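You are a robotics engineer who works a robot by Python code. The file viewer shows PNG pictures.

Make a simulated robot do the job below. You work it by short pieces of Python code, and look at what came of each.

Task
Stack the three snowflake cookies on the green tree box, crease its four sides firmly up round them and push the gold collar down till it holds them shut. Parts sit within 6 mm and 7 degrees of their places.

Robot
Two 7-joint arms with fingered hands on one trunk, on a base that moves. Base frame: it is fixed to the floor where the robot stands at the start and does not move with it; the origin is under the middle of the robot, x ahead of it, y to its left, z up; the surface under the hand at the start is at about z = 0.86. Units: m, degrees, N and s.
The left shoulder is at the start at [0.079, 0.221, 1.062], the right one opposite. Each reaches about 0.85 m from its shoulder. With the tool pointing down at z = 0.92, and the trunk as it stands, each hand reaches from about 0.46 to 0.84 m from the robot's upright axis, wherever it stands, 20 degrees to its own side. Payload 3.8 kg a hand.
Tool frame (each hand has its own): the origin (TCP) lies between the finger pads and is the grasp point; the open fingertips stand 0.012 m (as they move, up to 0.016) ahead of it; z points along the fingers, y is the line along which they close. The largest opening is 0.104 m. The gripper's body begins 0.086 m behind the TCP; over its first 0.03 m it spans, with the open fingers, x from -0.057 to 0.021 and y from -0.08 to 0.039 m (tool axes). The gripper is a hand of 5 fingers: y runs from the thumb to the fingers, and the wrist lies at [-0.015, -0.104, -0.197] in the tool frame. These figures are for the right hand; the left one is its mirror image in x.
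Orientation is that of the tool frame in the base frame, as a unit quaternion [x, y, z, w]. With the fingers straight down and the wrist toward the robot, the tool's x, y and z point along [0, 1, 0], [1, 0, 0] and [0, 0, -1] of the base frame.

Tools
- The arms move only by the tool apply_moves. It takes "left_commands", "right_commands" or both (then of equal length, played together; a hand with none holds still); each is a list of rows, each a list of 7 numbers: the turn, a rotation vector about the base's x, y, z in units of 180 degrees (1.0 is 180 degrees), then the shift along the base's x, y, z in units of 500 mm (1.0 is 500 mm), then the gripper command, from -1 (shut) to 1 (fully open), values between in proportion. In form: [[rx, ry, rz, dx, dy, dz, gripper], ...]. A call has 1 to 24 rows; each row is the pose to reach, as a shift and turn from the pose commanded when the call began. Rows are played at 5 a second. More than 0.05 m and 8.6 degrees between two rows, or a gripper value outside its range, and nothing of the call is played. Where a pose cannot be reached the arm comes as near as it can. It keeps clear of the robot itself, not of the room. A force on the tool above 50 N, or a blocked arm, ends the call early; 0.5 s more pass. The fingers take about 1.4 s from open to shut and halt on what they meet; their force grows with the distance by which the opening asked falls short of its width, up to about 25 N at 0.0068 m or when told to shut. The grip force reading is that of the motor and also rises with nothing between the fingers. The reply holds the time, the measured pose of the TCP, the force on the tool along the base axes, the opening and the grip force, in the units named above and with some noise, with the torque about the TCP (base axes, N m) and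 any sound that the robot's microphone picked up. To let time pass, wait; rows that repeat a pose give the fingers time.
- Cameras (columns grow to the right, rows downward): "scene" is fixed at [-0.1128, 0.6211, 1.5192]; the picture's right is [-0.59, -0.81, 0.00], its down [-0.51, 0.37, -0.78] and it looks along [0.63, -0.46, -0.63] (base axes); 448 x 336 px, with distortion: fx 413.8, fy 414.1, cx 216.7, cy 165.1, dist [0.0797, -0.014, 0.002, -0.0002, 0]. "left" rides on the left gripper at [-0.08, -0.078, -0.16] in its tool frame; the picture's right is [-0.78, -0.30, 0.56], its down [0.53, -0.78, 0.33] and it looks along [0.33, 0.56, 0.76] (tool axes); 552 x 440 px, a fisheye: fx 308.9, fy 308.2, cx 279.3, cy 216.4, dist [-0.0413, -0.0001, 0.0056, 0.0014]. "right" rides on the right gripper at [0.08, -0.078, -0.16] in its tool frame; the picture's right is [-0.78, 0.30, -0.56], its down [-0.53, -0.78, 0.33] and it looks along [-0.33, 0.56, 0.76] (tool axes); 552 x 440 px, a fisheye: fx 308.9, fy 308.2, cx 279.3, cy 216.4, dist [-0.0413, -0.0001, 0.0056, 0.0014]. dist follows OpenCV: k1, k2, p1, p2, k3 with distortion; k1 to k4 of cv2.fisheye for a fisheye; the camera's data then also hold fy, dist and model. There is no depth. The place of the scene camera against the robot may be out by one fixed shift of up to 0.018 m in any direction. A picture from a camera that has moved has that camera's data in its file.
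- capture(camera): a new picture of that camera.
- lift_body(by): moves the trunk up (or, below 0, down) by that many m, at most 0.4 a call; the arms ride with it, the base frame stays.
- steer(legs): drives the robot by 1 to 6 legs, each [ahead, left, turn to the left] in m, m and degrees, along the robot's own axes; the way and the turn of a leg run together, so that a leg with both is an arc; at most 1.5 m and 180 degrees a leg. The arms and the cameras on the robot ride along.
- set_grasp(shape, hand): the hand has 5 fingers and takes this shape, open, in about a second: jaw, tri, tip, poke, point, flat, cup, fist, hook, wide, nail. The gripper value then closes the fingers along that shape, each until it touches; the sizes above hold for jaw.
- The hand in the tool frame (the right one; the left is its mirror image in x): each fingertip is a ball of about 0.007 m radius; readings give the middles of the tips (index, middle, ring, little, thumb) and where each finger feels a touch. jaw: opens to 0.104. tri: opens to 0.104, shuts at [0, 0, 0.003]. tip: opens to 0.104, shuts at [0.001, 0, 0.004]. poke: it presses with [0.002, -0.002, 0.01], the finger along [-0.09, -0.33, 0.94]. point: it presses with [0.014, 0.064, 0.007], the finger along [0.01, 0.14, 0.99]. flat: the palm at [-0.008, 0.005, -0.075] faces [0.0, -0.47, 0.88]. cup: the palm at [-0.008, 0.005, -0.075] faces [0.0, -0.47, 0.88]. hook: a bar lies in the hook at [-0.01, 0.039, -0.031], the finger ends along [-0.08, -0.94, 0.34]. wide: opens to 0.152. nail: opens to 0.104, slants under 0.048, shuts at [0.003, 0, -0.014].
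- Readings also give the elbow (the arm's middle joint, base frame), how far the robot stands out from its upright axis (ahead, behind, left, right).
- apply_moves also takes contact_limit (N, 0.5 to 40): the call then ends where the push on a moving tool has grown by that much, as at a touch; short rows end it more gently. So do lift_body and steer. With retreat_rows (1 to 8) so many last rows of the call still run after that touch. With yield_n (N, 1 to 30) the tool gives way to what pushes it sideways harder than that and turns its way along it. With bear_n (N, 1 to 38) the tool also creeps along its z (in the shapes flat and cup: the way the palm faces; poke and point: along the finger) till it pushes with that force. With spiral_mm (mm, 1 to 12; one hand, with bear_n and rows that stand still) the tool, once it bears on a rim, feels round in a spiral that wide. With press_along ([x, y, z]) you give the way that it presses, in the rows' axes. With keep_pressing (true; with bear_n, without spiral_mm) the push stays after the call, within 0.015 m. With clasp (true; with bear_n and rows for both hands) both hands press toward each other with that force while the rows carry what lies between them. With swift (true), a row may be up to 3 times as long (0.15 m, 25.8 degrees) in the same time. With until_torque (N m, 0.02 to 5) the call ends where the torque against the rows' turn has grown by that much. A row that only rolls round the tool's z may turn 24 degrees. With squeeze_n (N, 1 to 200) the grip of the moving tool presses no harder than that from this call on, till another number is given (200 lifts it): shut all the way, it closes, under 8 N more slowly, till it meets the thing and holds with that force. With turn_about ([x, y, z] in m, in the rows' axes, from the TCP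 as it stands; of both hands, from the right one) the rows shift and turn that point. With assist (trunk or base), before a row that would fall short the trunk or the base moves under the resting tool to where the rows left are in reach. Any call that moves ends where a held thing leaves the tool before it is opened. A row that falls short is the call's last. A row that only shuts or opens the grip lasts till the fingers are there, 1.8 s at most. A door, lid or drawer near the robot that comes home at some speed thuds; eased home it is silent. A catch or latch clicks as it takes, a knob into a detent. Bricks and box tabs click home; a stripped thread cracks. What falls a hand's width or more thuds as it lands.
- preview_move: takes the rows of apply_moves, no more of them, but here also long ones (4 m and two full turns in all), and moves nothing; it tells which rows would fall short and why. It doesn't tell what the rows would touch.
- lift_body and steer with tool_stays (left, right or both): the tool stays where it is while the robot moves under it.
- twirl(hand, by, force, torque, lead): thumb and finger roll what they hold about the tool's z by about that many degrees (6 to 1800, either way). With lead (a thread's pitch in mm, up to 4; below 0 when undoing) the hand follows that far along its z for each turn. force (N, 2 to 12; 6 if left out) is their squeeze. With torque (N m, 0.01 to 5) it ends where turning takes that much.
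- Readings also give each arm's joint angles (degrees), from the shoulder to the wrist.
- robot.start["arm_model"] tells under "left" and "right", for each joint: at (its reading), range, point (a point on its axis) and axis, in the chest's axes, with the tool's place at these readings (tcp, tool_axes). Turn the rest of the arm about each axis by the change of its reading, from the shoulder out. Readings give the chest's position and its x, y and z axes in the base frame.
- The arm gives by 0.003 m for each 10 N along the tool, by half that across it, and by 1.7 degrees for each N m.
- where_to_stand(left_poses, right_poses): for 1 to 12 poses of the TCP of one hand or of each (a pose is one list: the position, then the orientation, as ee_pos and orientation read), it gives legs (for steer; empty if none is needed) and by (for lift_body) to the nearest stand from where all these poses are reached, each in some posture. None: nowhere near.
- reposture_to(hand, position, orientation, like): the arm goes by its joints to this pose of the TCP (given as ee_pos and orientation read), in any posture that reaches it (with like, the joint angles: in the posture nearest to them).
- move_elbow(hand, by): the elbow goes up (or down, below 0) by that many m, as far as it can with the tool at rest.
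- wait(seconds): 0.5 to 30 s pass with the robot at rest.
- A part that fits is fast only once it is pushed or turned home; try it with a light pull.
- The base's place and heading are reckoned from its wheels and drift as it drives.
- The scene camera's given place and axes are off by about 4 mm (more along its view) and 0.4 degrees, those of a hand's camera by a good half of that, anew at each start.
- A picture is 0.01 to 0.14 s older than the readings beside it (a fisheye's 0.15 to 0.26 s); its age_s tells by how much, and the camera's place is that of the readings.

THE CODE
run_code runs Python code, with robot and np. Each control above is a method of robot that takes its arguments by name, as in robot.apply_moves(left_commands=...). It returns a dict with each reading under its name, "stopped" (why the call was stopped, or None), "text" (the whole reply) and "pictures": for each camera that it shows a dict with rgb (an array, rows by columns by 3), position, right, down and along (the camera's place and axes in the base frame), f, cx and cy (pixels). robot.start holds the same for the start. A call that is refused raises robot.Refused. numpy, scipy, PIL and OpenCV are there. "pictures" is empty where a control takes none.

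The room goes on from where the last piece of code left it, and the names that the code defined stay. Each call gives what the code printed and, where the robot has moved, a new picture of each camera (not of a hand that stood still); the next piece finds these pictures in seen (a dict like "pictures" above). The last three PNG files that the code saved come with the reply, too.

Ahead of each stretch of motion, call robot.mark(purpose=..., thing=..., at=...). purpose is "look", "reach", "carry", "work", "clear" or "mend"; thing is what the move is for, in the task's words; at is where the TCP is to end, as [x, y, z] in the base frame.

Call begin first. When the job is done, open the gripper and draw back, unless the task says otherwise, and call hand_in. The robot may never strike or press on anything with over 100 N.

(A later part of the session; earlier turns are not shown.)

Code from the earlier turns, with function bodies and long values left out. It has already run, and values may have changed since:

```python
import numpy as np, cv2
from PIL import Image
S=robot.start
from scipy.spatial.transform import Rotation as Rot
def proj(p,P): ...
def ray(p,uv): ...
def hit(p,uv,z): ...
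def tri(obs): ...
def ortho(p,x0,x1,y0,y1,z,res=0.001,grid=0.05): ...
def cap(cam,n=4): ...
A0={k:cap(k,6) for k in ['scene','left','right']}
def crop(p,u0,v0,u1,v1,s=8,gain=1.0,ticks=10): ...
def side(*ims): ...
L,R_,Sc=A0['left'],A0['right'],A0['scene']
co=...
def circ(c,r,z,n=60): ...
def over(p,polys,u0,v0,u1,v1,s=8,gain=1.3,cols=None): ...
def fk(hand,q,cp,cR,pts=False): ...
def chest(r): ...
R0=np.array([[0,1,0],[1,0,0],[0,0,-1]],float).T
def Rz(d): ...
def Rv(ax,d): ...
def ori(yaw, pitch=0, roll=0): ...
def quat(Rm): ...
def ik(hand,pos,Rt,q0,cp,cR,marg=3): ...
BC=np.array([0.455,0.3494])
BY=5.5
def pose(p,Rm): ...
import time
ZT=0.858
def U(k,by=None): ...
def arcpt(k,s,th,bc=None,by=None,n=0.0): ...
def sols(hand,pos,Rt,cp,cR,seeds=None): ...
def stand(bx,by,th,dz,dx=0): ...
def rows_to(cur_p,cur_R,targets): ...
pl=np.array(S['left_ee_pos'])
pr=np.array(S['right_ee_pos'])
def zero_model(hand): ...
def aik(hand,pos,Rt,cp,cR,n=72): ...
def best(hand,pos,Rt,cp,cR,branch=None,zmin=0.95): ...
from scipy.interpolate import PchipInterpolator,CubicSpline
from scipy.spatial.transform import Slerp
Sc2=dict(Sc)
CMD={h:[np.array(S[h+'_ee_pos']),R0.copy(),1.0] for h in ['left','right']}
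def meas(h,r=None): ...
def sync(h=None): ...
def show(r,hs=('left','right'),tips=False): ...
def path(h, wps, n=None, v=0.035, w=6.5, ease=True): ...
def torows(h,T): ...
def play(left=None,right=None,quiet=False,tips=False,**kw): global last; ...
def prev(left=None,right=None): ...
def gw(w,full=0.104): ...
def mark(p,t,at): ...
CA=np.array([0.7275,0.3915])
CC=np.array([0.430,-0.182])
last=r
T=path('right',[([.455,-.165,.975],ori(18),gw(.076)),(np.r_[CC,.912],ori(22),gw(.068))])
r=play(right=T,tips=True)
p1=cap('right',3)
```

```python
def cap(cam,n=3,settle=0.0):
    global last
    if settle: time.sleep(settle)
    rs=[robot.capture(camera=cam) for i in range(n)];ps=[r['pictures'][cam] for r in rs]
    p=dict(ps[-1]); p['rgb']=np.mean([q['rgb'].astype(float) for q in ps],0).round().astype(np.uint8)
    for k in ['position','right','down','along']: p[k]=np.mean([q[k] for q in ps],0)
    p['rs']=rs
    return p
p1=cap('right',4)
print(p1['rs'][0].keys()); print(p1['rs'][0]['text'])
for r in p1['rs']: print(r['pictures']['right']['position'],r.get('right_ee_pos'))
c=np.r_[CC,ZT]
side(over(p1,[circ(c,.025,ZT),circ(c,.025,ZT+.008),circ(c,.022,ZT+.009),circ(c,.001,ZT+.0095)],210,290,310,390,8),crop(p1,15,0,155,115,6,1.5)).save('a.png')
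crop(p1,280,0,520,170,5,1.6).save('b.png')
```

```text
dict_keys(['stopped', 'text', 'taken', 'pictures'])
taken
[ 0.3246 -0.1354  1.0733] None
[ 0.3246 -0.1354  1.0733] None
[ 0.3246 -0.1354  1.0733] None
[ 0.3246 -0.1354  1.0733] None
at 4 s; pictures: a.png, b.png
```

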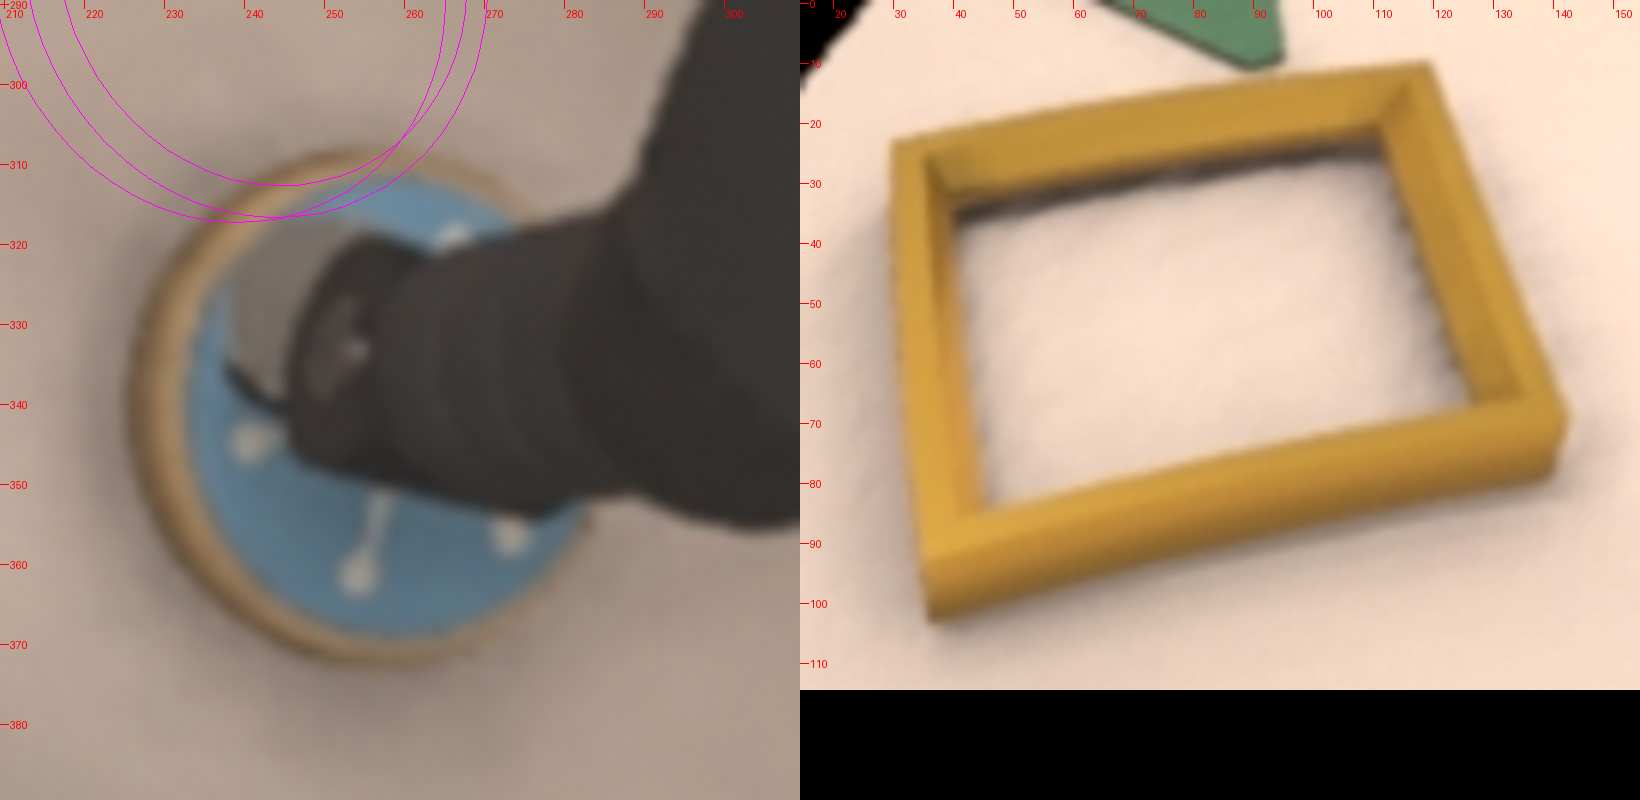

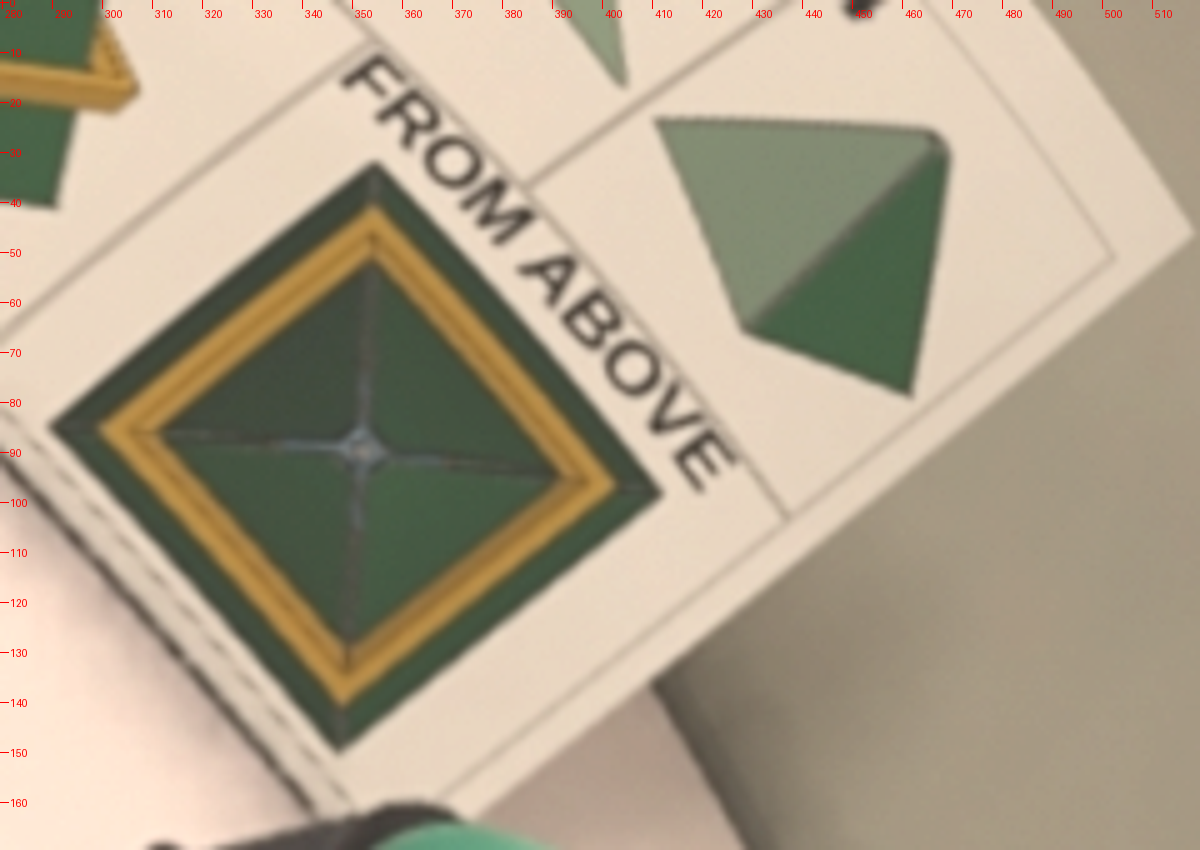

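```python
s1=cap('scene',4);l1=cap('left',2)
pm=last['pictures']
print({k:v['age_s'] for k,v in pm.items()})
print('cookie from hand',hit(p1,[(259.3,339.5)],ZT+.009),'from scene',hit(s1,[(370,140)],ZT+.009))
d=np.abs(s1['rgb'].astype(int)-A0['scene']['rgb'].astype(int)).sum(2)
side(Image.fromarray(np.clip(d*2,0,255).astype(np.uint8)).convert('RGB').resize((896,672)),crop(s1,320,100,400,170,9)).save('a.png')
side(Image.fromarray(pm['right']['rgb']),Image.fromarray(p1['rgb']),Image.fromarray(l1['rgb'])).save('b.png')
c=hit(p1,[(259.3,339.5)],ZT+.009)[0]
over(p1,[circ(c,.025,ZT),circ(c,.025,ZT+.008),circ(c,.022,ZT+.009),circ(c,.001,ZT+.0095)],210,290,310,390,8).save('c.png')
```

```text
{}
cookie from hand [[ 0.409  -0.2213  0.867 ]] from scene [[ 0.385  -0.2474  0.867 ]]
Traceback (most recent call last):
  File "code14", line 8, in <module>
    side(Image.fromarray(pm['right']['rgb']),Image.fromarray(p1['rgb']),Image.fromarray(l1['rgb'])).save('b.png')
                         ~~^^^^^^^^^
KeyError: 'right'
at 4 s; pictures: a.png
```

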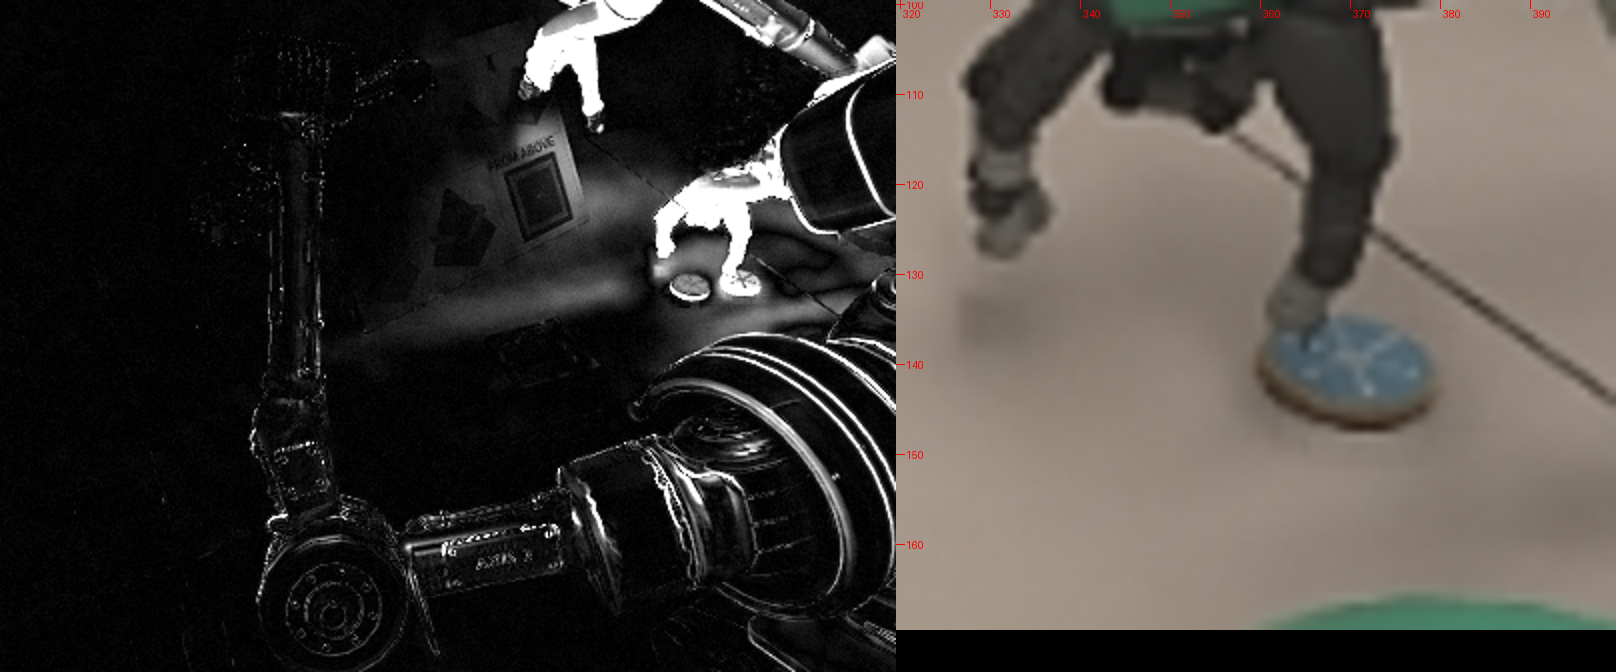

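```python
s1c=dict(s1);s1c['position']=s1['position']+np.array([0.004,0.012,0])
print(tri([(p1,(259.3,339.5)),(s1c,(370.7,139.2))]))
p,Rm=meas('right');tips=p+np.array(last['right_fingertips'])@Rm.T
print(tips,proj(s1c,tips),proj(p1,tips))
print('collar corners in p1',proj(p1,co[:3]))
print(seen.keys(),{k:(v['position'],v['age_s']) for k,v in seen.items()})
r=robot.wait(seconds=0.5);last=r;show(r)
p1=cap('right',2);s1=cap('scene',3)
c=hit(p1,[(259.3,339.5)],ZT+.009)[0];print(c,p1['position'])
side(over(p1,[circ(c,.025,ZT),circ(c,.025,ZT+.008),circ(c,.022,ZT+.009),circ(c,.001,ZT+.0095)],210,290,310,390,8),crop(s1,320,100,400,170,9)).save('c.png')
```

```text
(array([ 0.3906, -0.2176,  0.8832]), [array([-7.4, 14.6]), array([-4.2, -2.2])])
[[ 0.4644 -0.1565  0.9089]
 [ 0.4679 -0.1729  0.9086]
 [ 0.43   -0.2063  0.9678]
 [ 0.434  -0.2182  0.9732]
 [ 0.3904 -0.1954  0.9087]] [[330.669  123.9315]
 [333.8893 121.4499]
 [358.5983 104.179 ]
 [360.928  100.2548]
 [363.1977 131.8382]] [[279.1535 215.8985]
 [295.5864 231.4798]
 [362.4113 286.174 ]
 [384.0687 294.9619]
 [248.6809 331.553 ]]
collar corners in p1 [[119.2756  13.3499]
 [142.8785  74.7798]
 [ 34.3524  98.5056]]
dict_keys(['scene', 'right', 'left']) {'scene': (array([-0.1128,  0.6211,  1.5192]), 0.023), 'right': (array([ 0.3246, -0.1354,  1.0733]), 0.248), 'left': (array([0.381 , 0.3086, 1.2726]), 0.208)}
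t 4.4 stopped None
left pos [0.4594 0.3875 1.1119] err [ 0.2  0.  -0.1] rot [0. 0. 0.] F [0.1, 0.2, -0.6] w 0.1036 gf 0.1 q [75.1, 66.8, -7.1, 108.4, 74.5, -113.7, 21.6] el [0.1982, 0.4881, 1.0354]
right pos [ 0.4281 -0.1811  0.9129] err [-1.9  0.9  0.9] rot [ 0.1 -0.2  0. ] F [0.2, 0.5, 0.0] w 0.0674 gf 0.0 q [85.5, 79.8, -61.1, 141.6, -107.6, 70.5, -138.2] el [0.1548, -0.5043, 1.0536]
    left_mean force: [-0.19, 0.0, 0.31] | right_mean force: [-0.06, -0.25, -0.08]
[ 0.4093 -0.2214  0.867 ] [ 0.3248 -0.1354  1.0734]
at 4 s; pictures: scene, c.png
```

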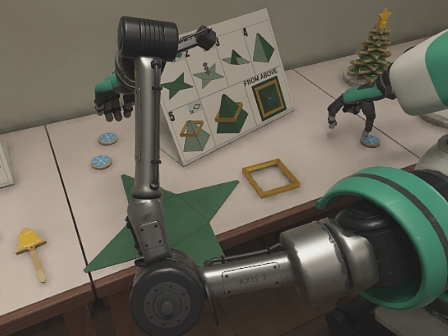

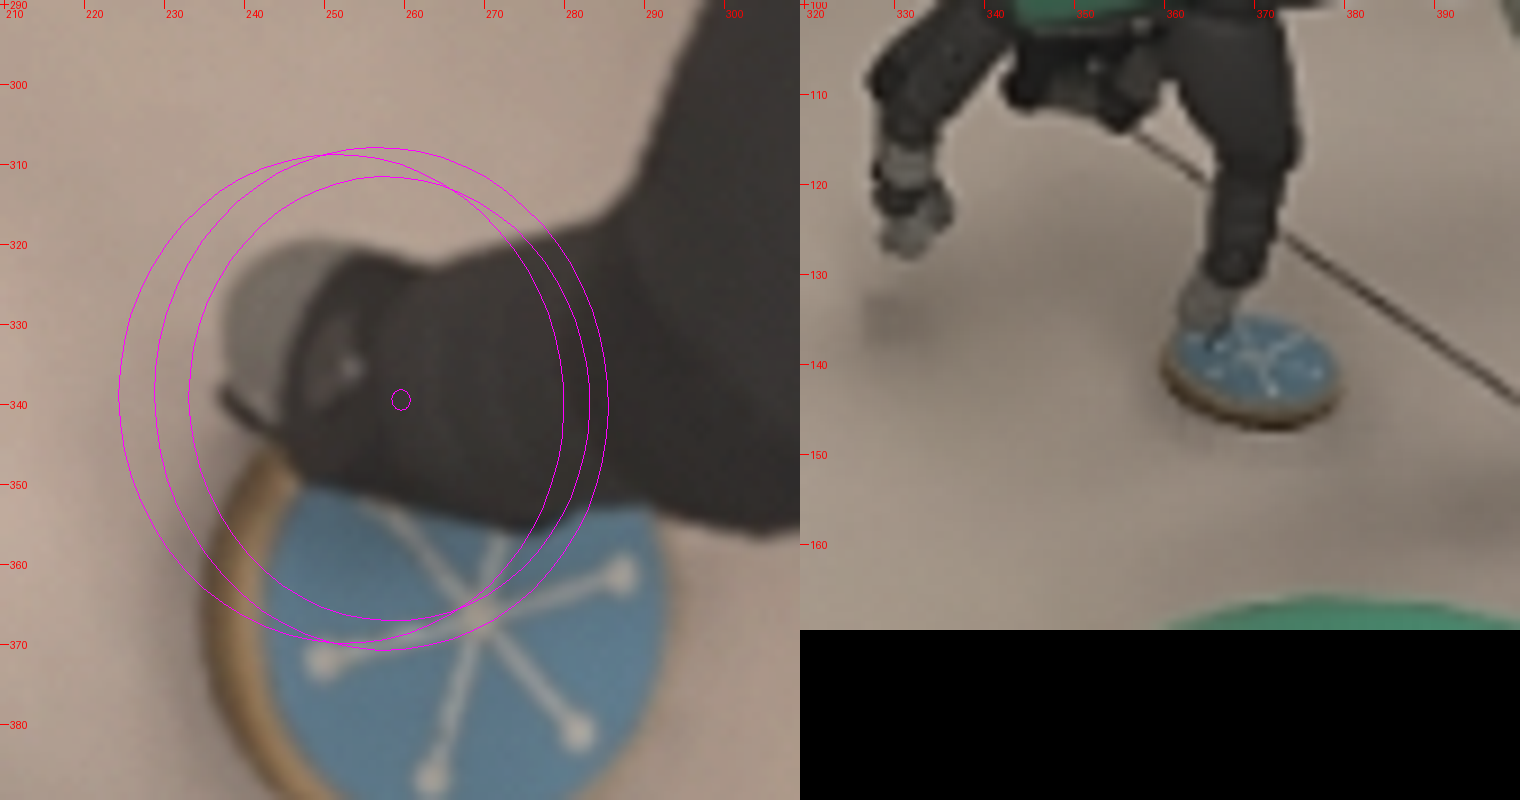

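```python
c=hit(p1,[(268.6,366.3)],ZT+.009)[0];print(c,tri([(p1,(268.6,366.3)),(s1c,(370.7,139.2))]))
CC=c[:2].copy()
cp,cR=chest(last);print(cp,cR)
for yw in [35,45,55]:
    print(yw,best('right',np.r_[CC,.869],ori(yw),cp,cR,1))
    T=path('right',[(np.r_[CC,.905],ori(yw),None),(np.r_[CC,.869],ori(yw),None)]);prev(right=T)
```

```text
[ 0.3992 -0.2421  0.867 ] (array([ 0.398 , -0.2465,  0.8612]), [array([-1.3,  4. ]), array([-1.3, -0.5])])
[ 0.0389 -0.0007  1.0747] [[ 0.9709  0.      0.2394]
 [ 0.      1.      0.    ]
 [-0.2394  0.      0.9709]]
35 (np.float64(2.279996082990948), array([  18.5104,   22.4205,   17.771 ,  141.72  , -127.3683,  111.8839,  167.6753]), array([ 0.1272, -0.3416,  0.8021]))
every row is in reach
right fingertips at the last pose, as now bent (base frame): [[0.428, -0.211, 0.866], [0.437, -0.225, 0.866], [0.407, -0.266, 0.925], [0.413, -0.276, 0.932], [0.364, -0.265, 0.867]]
45 (np.float64(5.833323049476007), array([  16.6766,   33.2413,   17.4312,  138.1667, -114.139 ,  104.6006,  164.8273]), array([ 0.1175, -0.3894,  0.8278]))
right hand would fall short: row 4, 5, 6, 7 (row 4: joint 7 at its end (1 is at the shoulder); short by 0.006 m and 3.0 degrees; another posture of the arm reaches the last pose; with assist the robot looks for a place from which the rows are in reach)
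right fingertips at the last pose, as now bent (base frame): [[0.422, -0.206, 0.866], [0.434, -0.218, 0.866], [0.411, -0.264, 0.925], [0.419, -0.273, 0.932], [0.369, -0.271, 0.867]]
55 (np.float64(9.63010839851276), array([-45.8295,  82.8009,  61.1054, 134.3699, -79.8403,  58.2094, 159.9856]), array([ 0.0753, -0.5149,  1.0476]))
right hand would fall short: row 5, 6, 7, 8, 9 (row 5: joint 7 at its end (1 is at the shoulder); short by 0.012 m and 6.0 degrees; another posture of the arm reaches the last pose; with assist the robot looks for a place from which the rows are in reach)
right fingertips at the last pose, as now bent (base frame): [[0.416, -0.203, 0.866], [0.429, -0.213, 0.866], [0.415, -0.261, 0.925], [0.424, -0.269, 0.932], [0.375, -0.275, 0.867]]
at 4 s; pictures: scene
```

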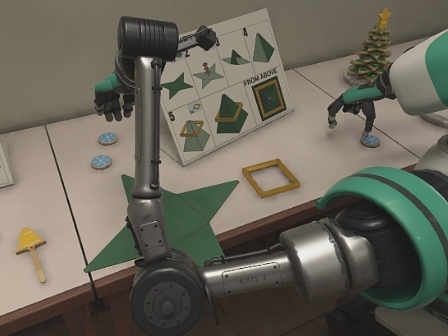

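```python
CMD['right'][0]=np.array([0.4281,-0.1810,0.9127])
mark('reach','snowflake cookie',np.r_[CC,0.868])
T=path('right',[(np.r_[CC+[.003,.006],.903],ori(33),None),(np.r_[CC,.879],ori(35),None)],n=7)
r=play(right=T,tips=True)
p1=cap('right',2)
c=np.r_[CC,ZT]
over(p1,[circ(c,.025,ZT),circ(c,.025,ZT+.008),circ(c,.022,ZT+.009),circ(c,.001,ZT+.0095)],190,190,330,360,6).save('c.png')
```

```text
t 6.3 stopped None
right pos [ 0.4009 -0.241   0.8795] err [1.7 1.1 0.5] rot [-0.3  0.2 -0.2] F [0.5, 0.3, -0.7] w 0.0674 gf 0.1 q [83.4, 99.4, -67.0, 141.6, -92.0, 52.7, -169.9] el [0.0607, -0.5132, 1.0802]
   tips [[0.0081, 0.0413, 0.003], [-0.0088, 0.0416, 0.0041], [-0.0255, -0.007, -0.0551], [-0.0377, -0.0079, -0.0613], [0.0, -0.0418, 0.0028]]
    right joints allow a turn about the tool's z of: [0.0, 0.0]
at 6 s; pictures: scene, right, c.png
```

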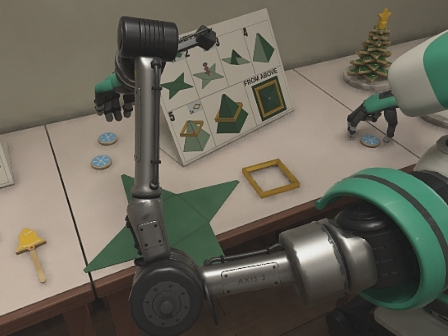

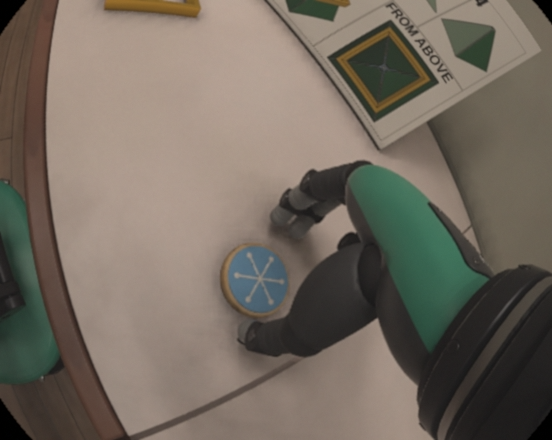

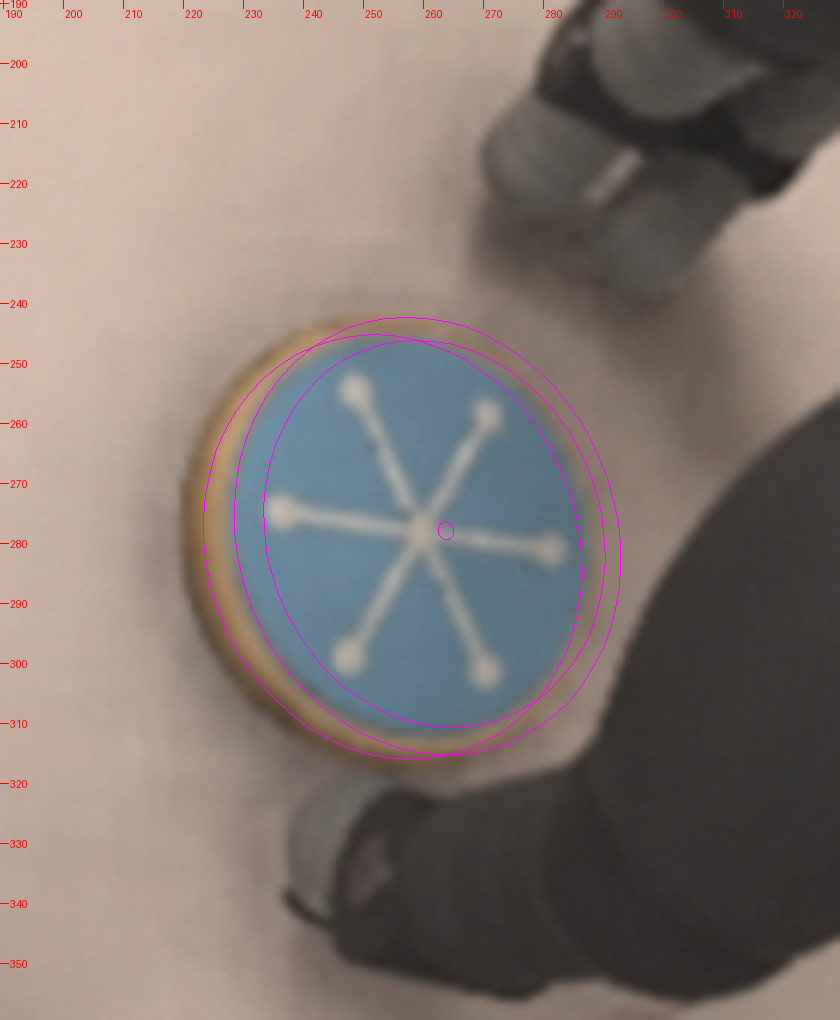

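```python
c=hit(p1,[(259.7,278)],ZT+.009)[0];print(c)
tgt=(c[:2]+CC)/2-np.array([.0012,.0008])
z0=CMD['right'][0][2]
T=[(np.r_[tgt,z0],ori(35),gw(.068))]*6
r=play(right=T,bear_n=2.5,tips=True)
```

```text
[ 0.3967 -0.2408  0.867 ]
t 7.8 stopped None
right pos [ 0.3993 -0.2427  0.8728] err [0. 0. 0.] rot [-0.3  0.2 -0.2] F [-0.8, 0.0, 1.0] w 0.0674 gf 0.1 q [82.7, 100.1, -67.6, 142.2, -92.8, 51.6, -169.8] el [0.0601, -0.5132, 1.0793]
   tips [[0.0081, 0.0413, 0.003], [-0.0088, 0.0416, 0.0041], [-0.0255, -0.007, -0.0551], [-0.0377, -0.0079, -0.0613], [0.0, -0.0418, 0.0028]]
    left_mean force: [-0.21, 0.15, -0.1] | right_mean force: [-0.02, 0.08, -0.07] | right joints allow a turn about the tool's z of: [0.0, 0.0]
at 8 s; pictures: scene, right
```

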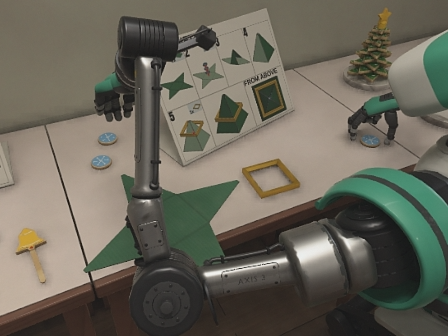

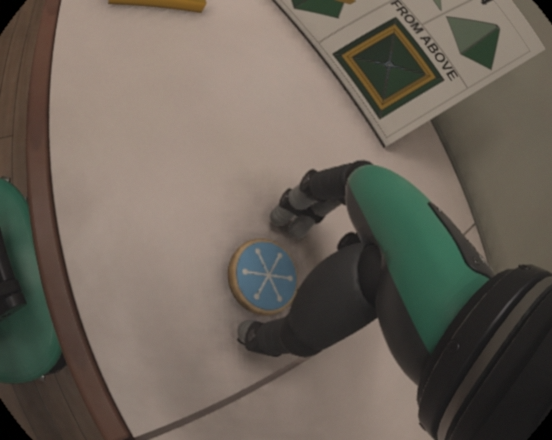

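```python
T=[(CMD['right'][0],ori(35),gw(.068))]*7
r=play(right=T,bear_n=2.5,tips=True)
p1=cap('right',2)
crop(p1,190,190,330,360,6,1.3).save('c.png')
```

```text
t 9.4 stopped None
right pos [ 0.3988 -0.2421  0.8713] err [0. 0. 0.] rot [-0.2 -0.2 -0.2] F [0.5, 0.3, 3.4] w 0.0675 gf 0.1 q [82.4, 100.3, -67.9, 142.3, -93.3, 50.9, -169.8] el [0.0589, -0.5125, 1.0816]
   tips [[0.0081, 0.0413, 0.003], [-0.0088, 0.0416, 0.0041], [-0.0255, -0.007, -0.0551], [-0.0377, -0.0079, -0.0613], [0.0, -0.0418, 0.0028]]
    left_mean force: [-0.12, -0.07, 0.06] | right_mean force: [-0.05, 0.1, 2.14] | right_touch: [-, [-0.0111, 0.0406, 0.0115], -, -, -] | right joints allow a turn about the tool's z of: [0.0, 0.0]
at 9 s; pictures: scene, c.png
```

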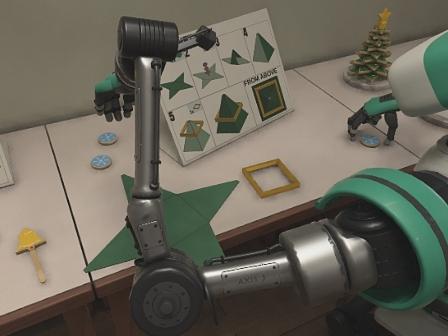

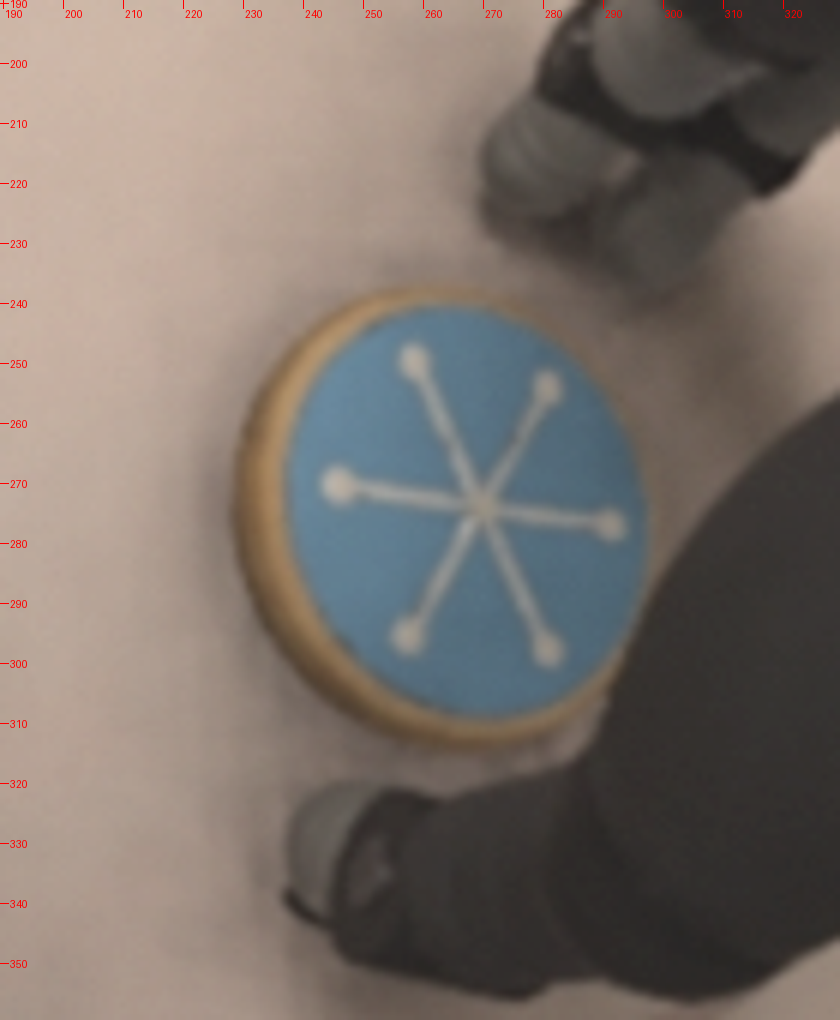

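```python
ZT=0.860
T=[(CMD['right'][0],ori(35,-0.6),-1.0)]*4
r=play(right=T,bear_n=1.5,squeeze_n=6,tips=True)
p1=cap('right',2)
c=hit(p1,[(269.8,274)],ZT+.0095)[0];print(c)
over(p1,[circ(c,.025,ZT),circ(c,.025,ZT+.008)],190,190,330,360,6,1.3).save('c.png')
```

```text
t 10.7 stopped None
right pos [ 0.3989 -0.2419  0.8728] err [0. 0. 0.] rot [ 0.3  0.1 -0.2] F [0.4, 0.8, 2.2] w 0.0472 gf 6.4 q [82.5, 99.8, -67.6, 141.9, -92.8, 51.8, -169.8] el [0.0614, -0.5142, 1.0802]
   tips [[0.0096, 0.0286, 0.0046], [-0.0091, 0.0299, 0.0041], [-0.0255, -0.007, -0.0551], [-0.0377, -0.0079, -0.0613], [0.0, -0.0327, 0.0026]]
    left_mean force: [0.06, -0.02, 0.38] | right_mean force: [0.79, 0.13, 2.15] | right_touch: [[0.0108, 0.0286, 0.0103], -, -, -, [-0.0012, -0.0258, 0.0025]] | right joints allow a turn about the tool's z of: [0.0, 0.0]
[ 0.3979 -0.2411  0.8695]
at 11 s; pictures: scene, right, c.png
```

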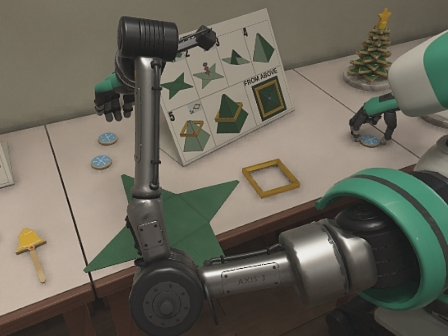

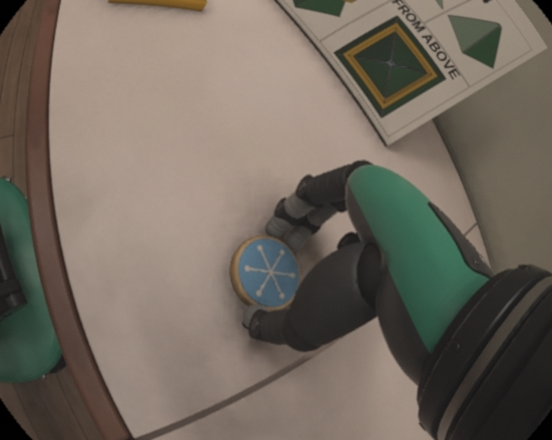

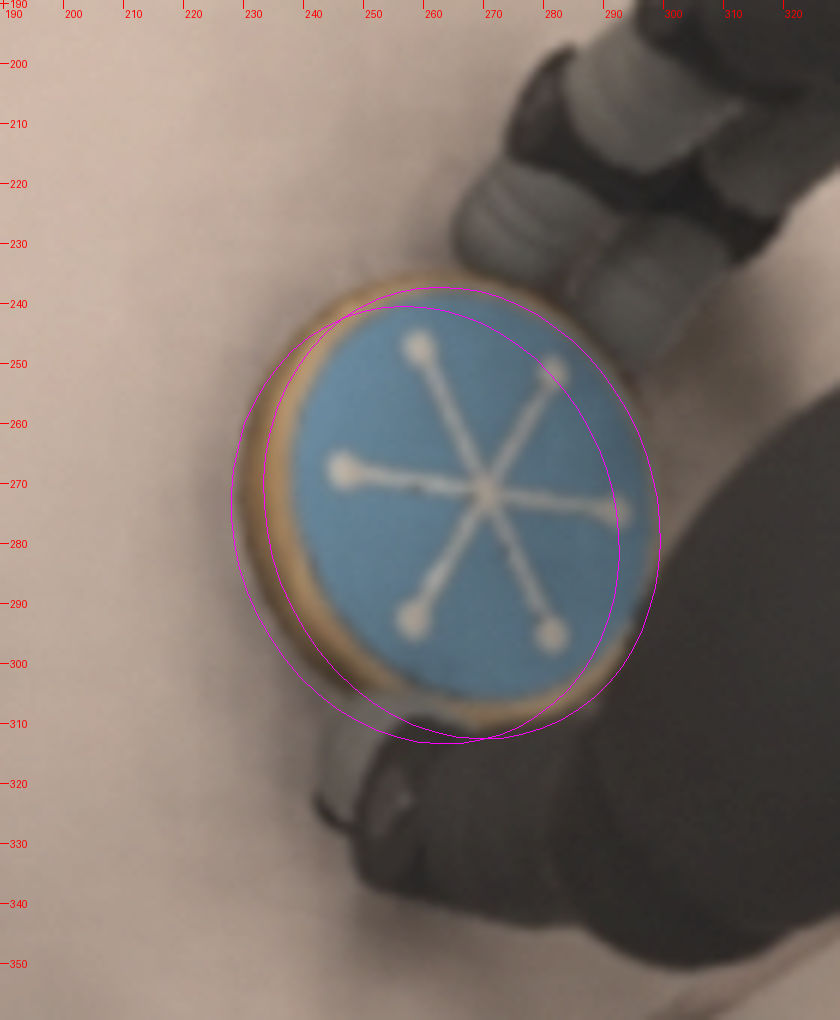

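```python
mark('carry','snowflake cookie',[BC[0],BC[1],0.874])
p=CMD['right'][0]
T=path('right',[(p+[0.002,0,.02],None,None),([.43,-.19,.93],ori(35),None),([.45,-.08,.945],ori(35),None)],n=11)
r=play(right=T,tips=True)
p1=cap('right',2)
crop(p1,190,190,330,360,6,1.3).save('c.png')
```

```text
t 13.3 stopped None
right pos [ 0.4488 -0.0783  0.9448] err [-1.2  1.7 -0.2] rot [-0.2 -0.  -0.3] F [-0.7, -0.2, -0.5] w 0.0448 gf 5.7 q [93.9, 55.2, -63.6, 131.4, -106.2, 79.0, -140.1] el [0.265, -0.4466, 1.0425]
   tips [[0.0096, 0.0286, 0.0046], [-0.009, 0.029, 0.0045], [-0.0247, -0.0049, -0.066], [-0.0375, -0.0047, -0.0708], [-0.0002, -0.0317, 0.0044]]
    right_touch: [[0.0066, 0.024, 0.0046], [-0.0073, 0.0236, 0.005], -, -, [0.0001, -0.0248, 0.0029]] | right joints allow a turn about the tool's z of: [330.0, -20.0]
at 13 s; pictures: scene, right, c.png
```

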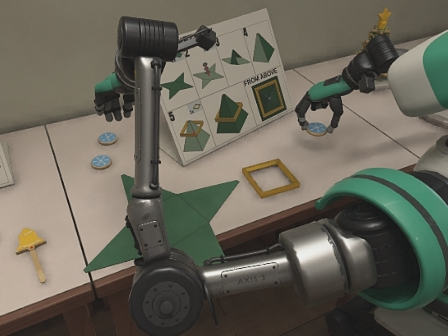

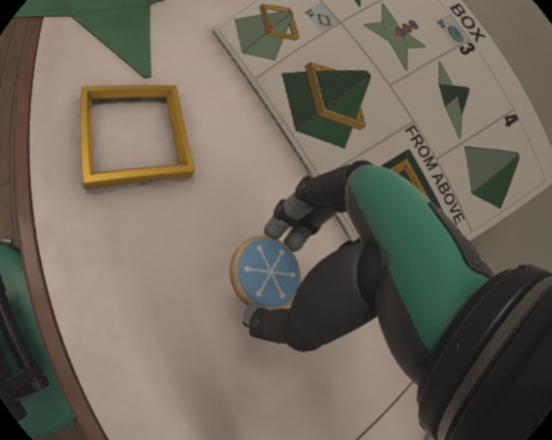

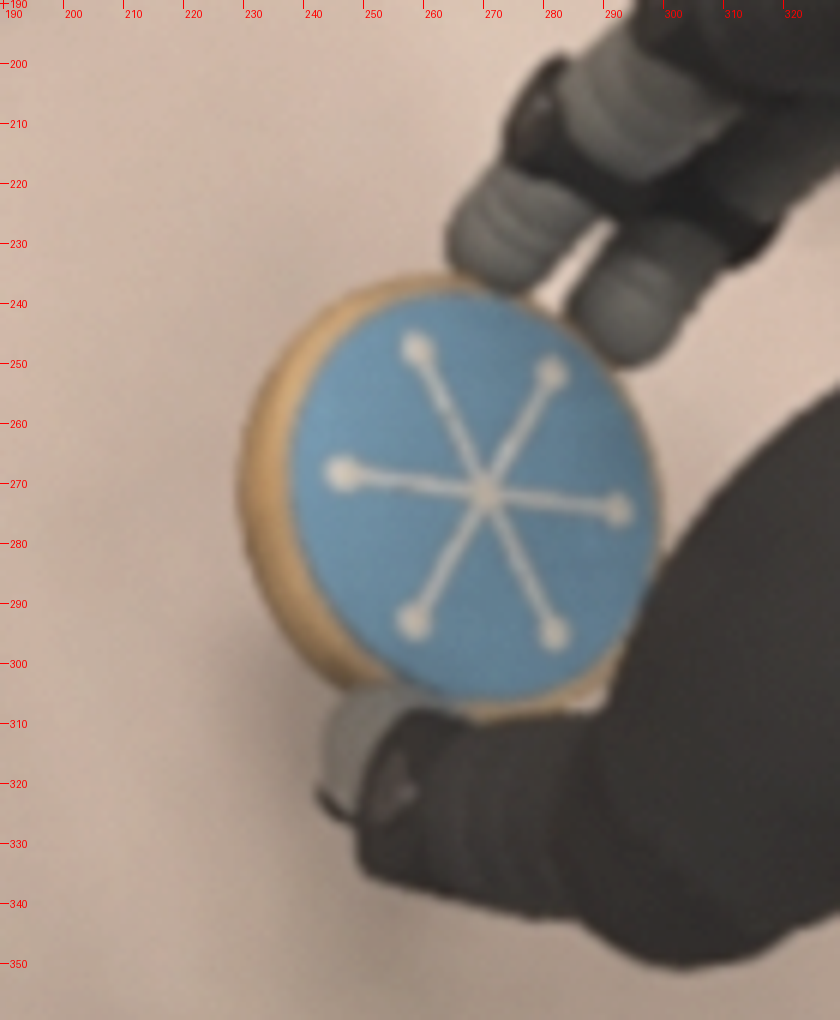

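```python
mark('carry','snowflake cookie',[BC[0],BC[1],0.874])
r=robot.steer(legs=[[0.010,0.18,-9.8]]);last=r;sync();show(r)
print(r['robot x, y, heading'],r['chest position'],r['stands out'])
l1=cap('left',3);p1=cap('right',3);s1=cap('scene',3)
side(ortho(l1,0.2,0.9,0.05,0.65,ZT,res=0.0008),ortho(p1,0.2,0.9,-0.05,0.6,ZT,res=0.0008)).save('a.png')
```

```text
t 15.3 stopped None
left pos [0.5432 0.4823 1.111 ] err [0. 0. 0.] rot [0. 0. 0.] F [-0.5, 0.0, -0.3] w 0.1036 gf 0.1 q [76.1, 66.6, -7.4, 108.2, 74.5, -114.2, 21.6] el [0.303, 0.6223, 1.0333]
right pos [0.4547 0.0239 0.9443] err [0. 0. 0.] rot [0. 0. 0.] F [-0.7, -0.6, 0.0] w 0.0448 gf 5.8 q [93.7, 55.4, -63.6, 131.5, -106.3, 78.8, -140.2] el [0.212, -0.3047, 1.0416]
    right_touch: [[0.0074, 0.0242, 0.0042], [-0.0066, 0.0236, 0.0047], -, -, [-0.0002, -0.0254, 0.0029]]
[0.0227, 0.1802, -9.9] [0.0654, 0.1722, 1.0709] [0.536, 0.338, 0.562, 0.514]
at 15 s; pictures: scene, right, left, a.png
```

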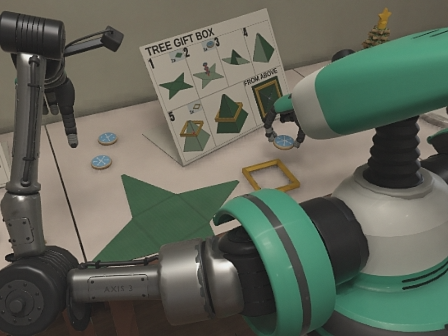

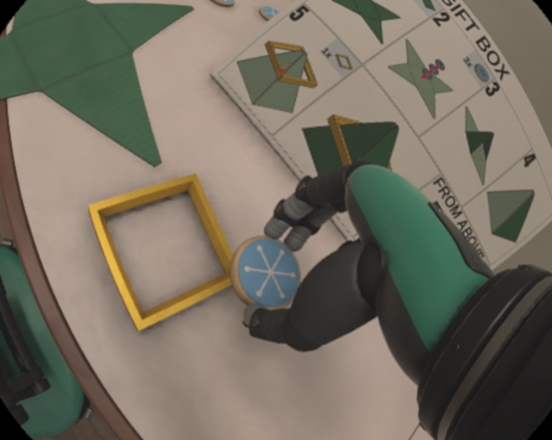

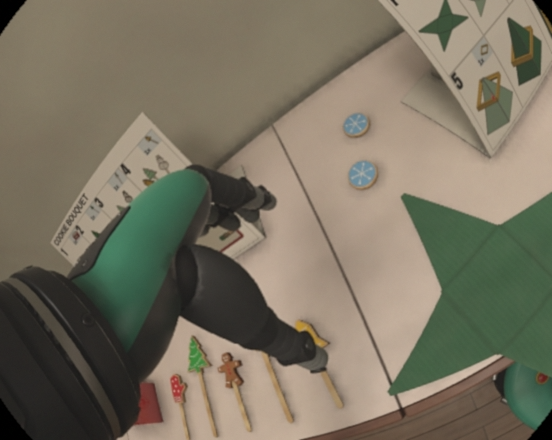

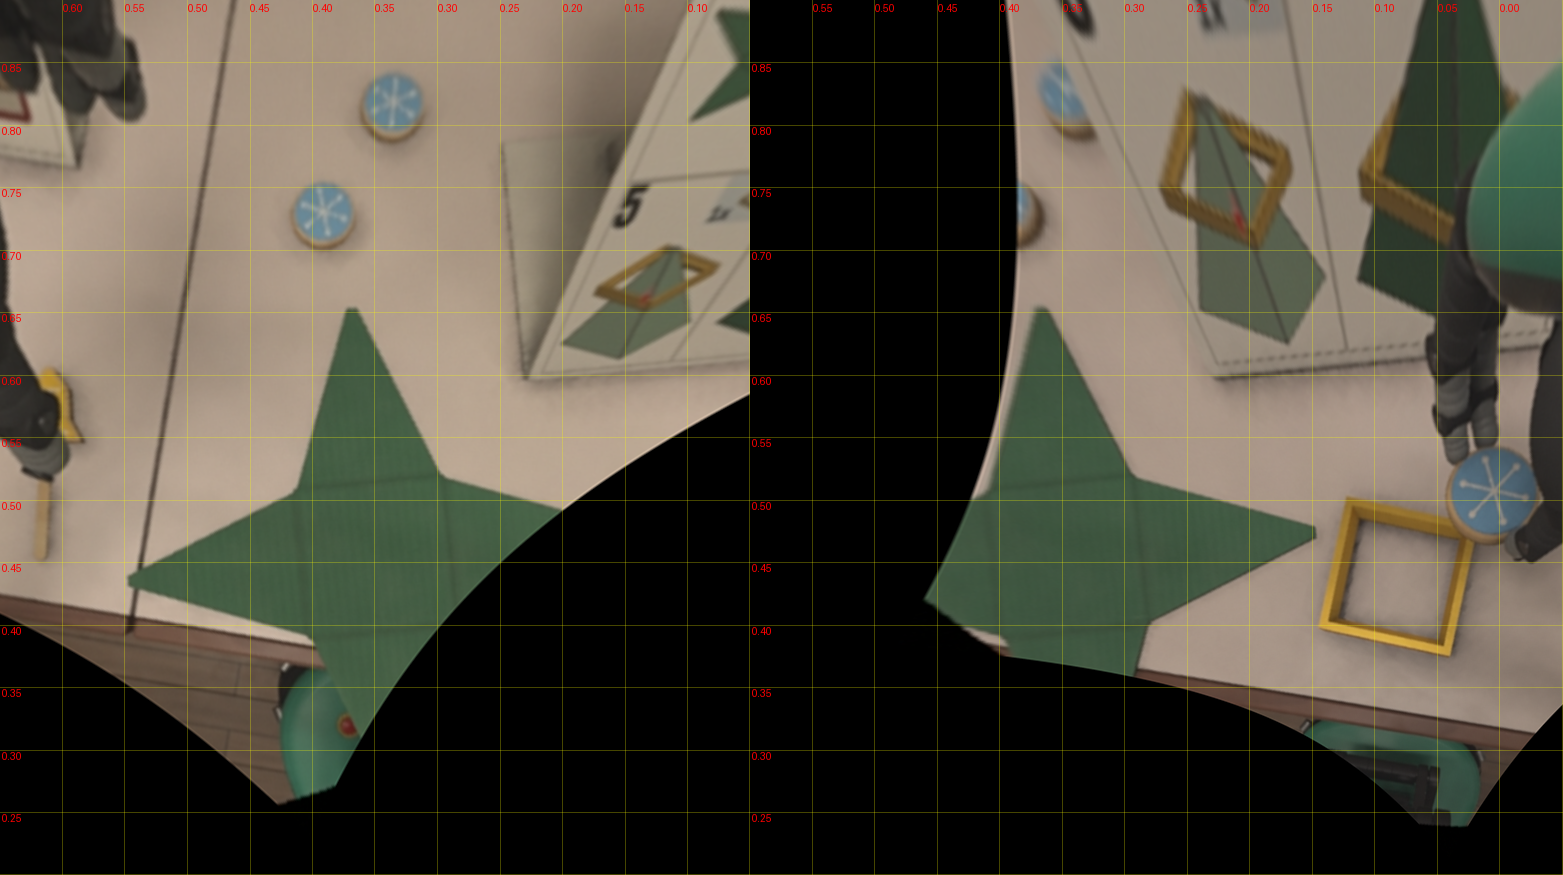

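```python
CA=np.array([0.7262,0.3918]);CB=np.array([0.8125,0.3355])
mark('carry','snowflake cookie',[BC[0],BC[1],0.874])
r=robot.set_grasp(shape='tri',hand='left');last=r
TR=path('right',[([.455,.25,.935],ori(32),None),(np.r_[BC,.893],ori(32),None)],n=14)
TL=path('left',[([.69,.41,.97],ori(-18),gw(.076)),(np.r_[CA,.905],ori(-20),gw(.068))],n=14)
prev(left=TL,right=TR)
```

```text
every row is in reach
left fingertips at the last pose, as now bent (base frame): [[0.778, 0.364, 0.903], [0.784, 0.38, 0.902], [0.727, 0.418, 0.956], [0.73, 0.429, 0.962], [0.67, 0.412, 0.904]]
right fingertips at the last pose, as now bent (base frame): [[0.473, 0.372, 0.89], [0.483, 0.357, 0.89], [0.463, 0.326, 0.96], [0.469, 0.315, 0.965], [0.427, 0.333, 0.891]]
at 16 s; pictures: scene
```

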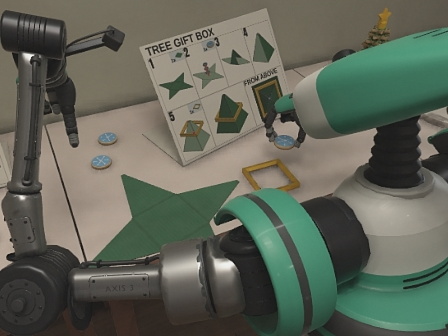

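```python
r=play(left=TL,right=TR,tips=True)
l1=cap('left',3);p1=cap('right',3);s1=cap('scene',3)
def boxpolys(bc=None,by=None,th=None):
    th=th or {}
    bc=BC if bc is None else bc;by=BY if by is None else by
    out=[]
    for k in ['far','left','near','right']:
        u=U(k,by);v=np.array([-u[1],u[0],0]);t=th.get(k,0)
        a=arcpt(k,0,t,bc,by);b=arcpt(k,FL,t,bc,by)
        pts=[a+v*.0565,b+v*.0045,b-v*.0045,a-v*.0565,a+v*.0565]
        out.append(np.concatenate([np.linspace(pts[i],pts[i+1],12) for i in range(4)]))
    return out
FL=0.1405
over(p1,boxpolys()+[circ(BC,.025,ZT+.001)],60,60,440,440,3,1.5).save('a.png')
c=np.r_[CA,ZT]
over(l1,[circ(c,.025,ZT),circ(c,.025,ZT+.009),circ(c,.001,ZT+.0105)],240,190,380,360,6).save('b.png')
```

```text
t 20.2 stopped None
left pos [0.7253 0.3916 0.9063] err [-0.9 -0.2  1.3] rot [-0.1 -0.1  0. ] F [-0.6, 0.1, -0.8] w 0.0663 gf 0.0 q [70.9, 50.4, -34.1, 85.2, 59.6, -78.4, 8.0] el [0.3535, 0.5626, 0.9746]
   tips [[-0.0095, 0.0412, 0.0043], [0.0088, 0.0408, 0.0047], [0.0251, -0.0081, -0.0549], [0.0346, -0.007, -0.0612], [0.0, -0.0424, 0.003]]
right pos [0.4525 0.3497 0.8922] err [-2.5  0.3 -0.8] rot [ 0.3 -0.   0. ] F [0.2, 1.6, 0.0] w 0.0438 gf 5.8 q [103.6, -5.2, -85.3, 97.4, -122.5, 76.8, -116.5] el [0.3578, -0.0492, 1.0657]
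   tips [[0.0096, 0.0286, 0.0046], [-0.009, 0.029, 0.0045], [-0.0247, -0.0049, -0.066], [-0.0375, -0.0047, -0.0708], [-0.0002, -0.0317, 0.0044]]
    right_touch: [[0.0066, 0.0238, 0.0037], [-0.0069, 0.0229, 0.0043], -, -, [0.0007, -0.0245, 0.0025]] | left joints allow a turn about the tool's z of: [70.0, -130.0] | right joints allow a turn about the tool's z of: [50.0, -40.0]
at 20 s; pictures: scene, right, left, a.png, b.png
```

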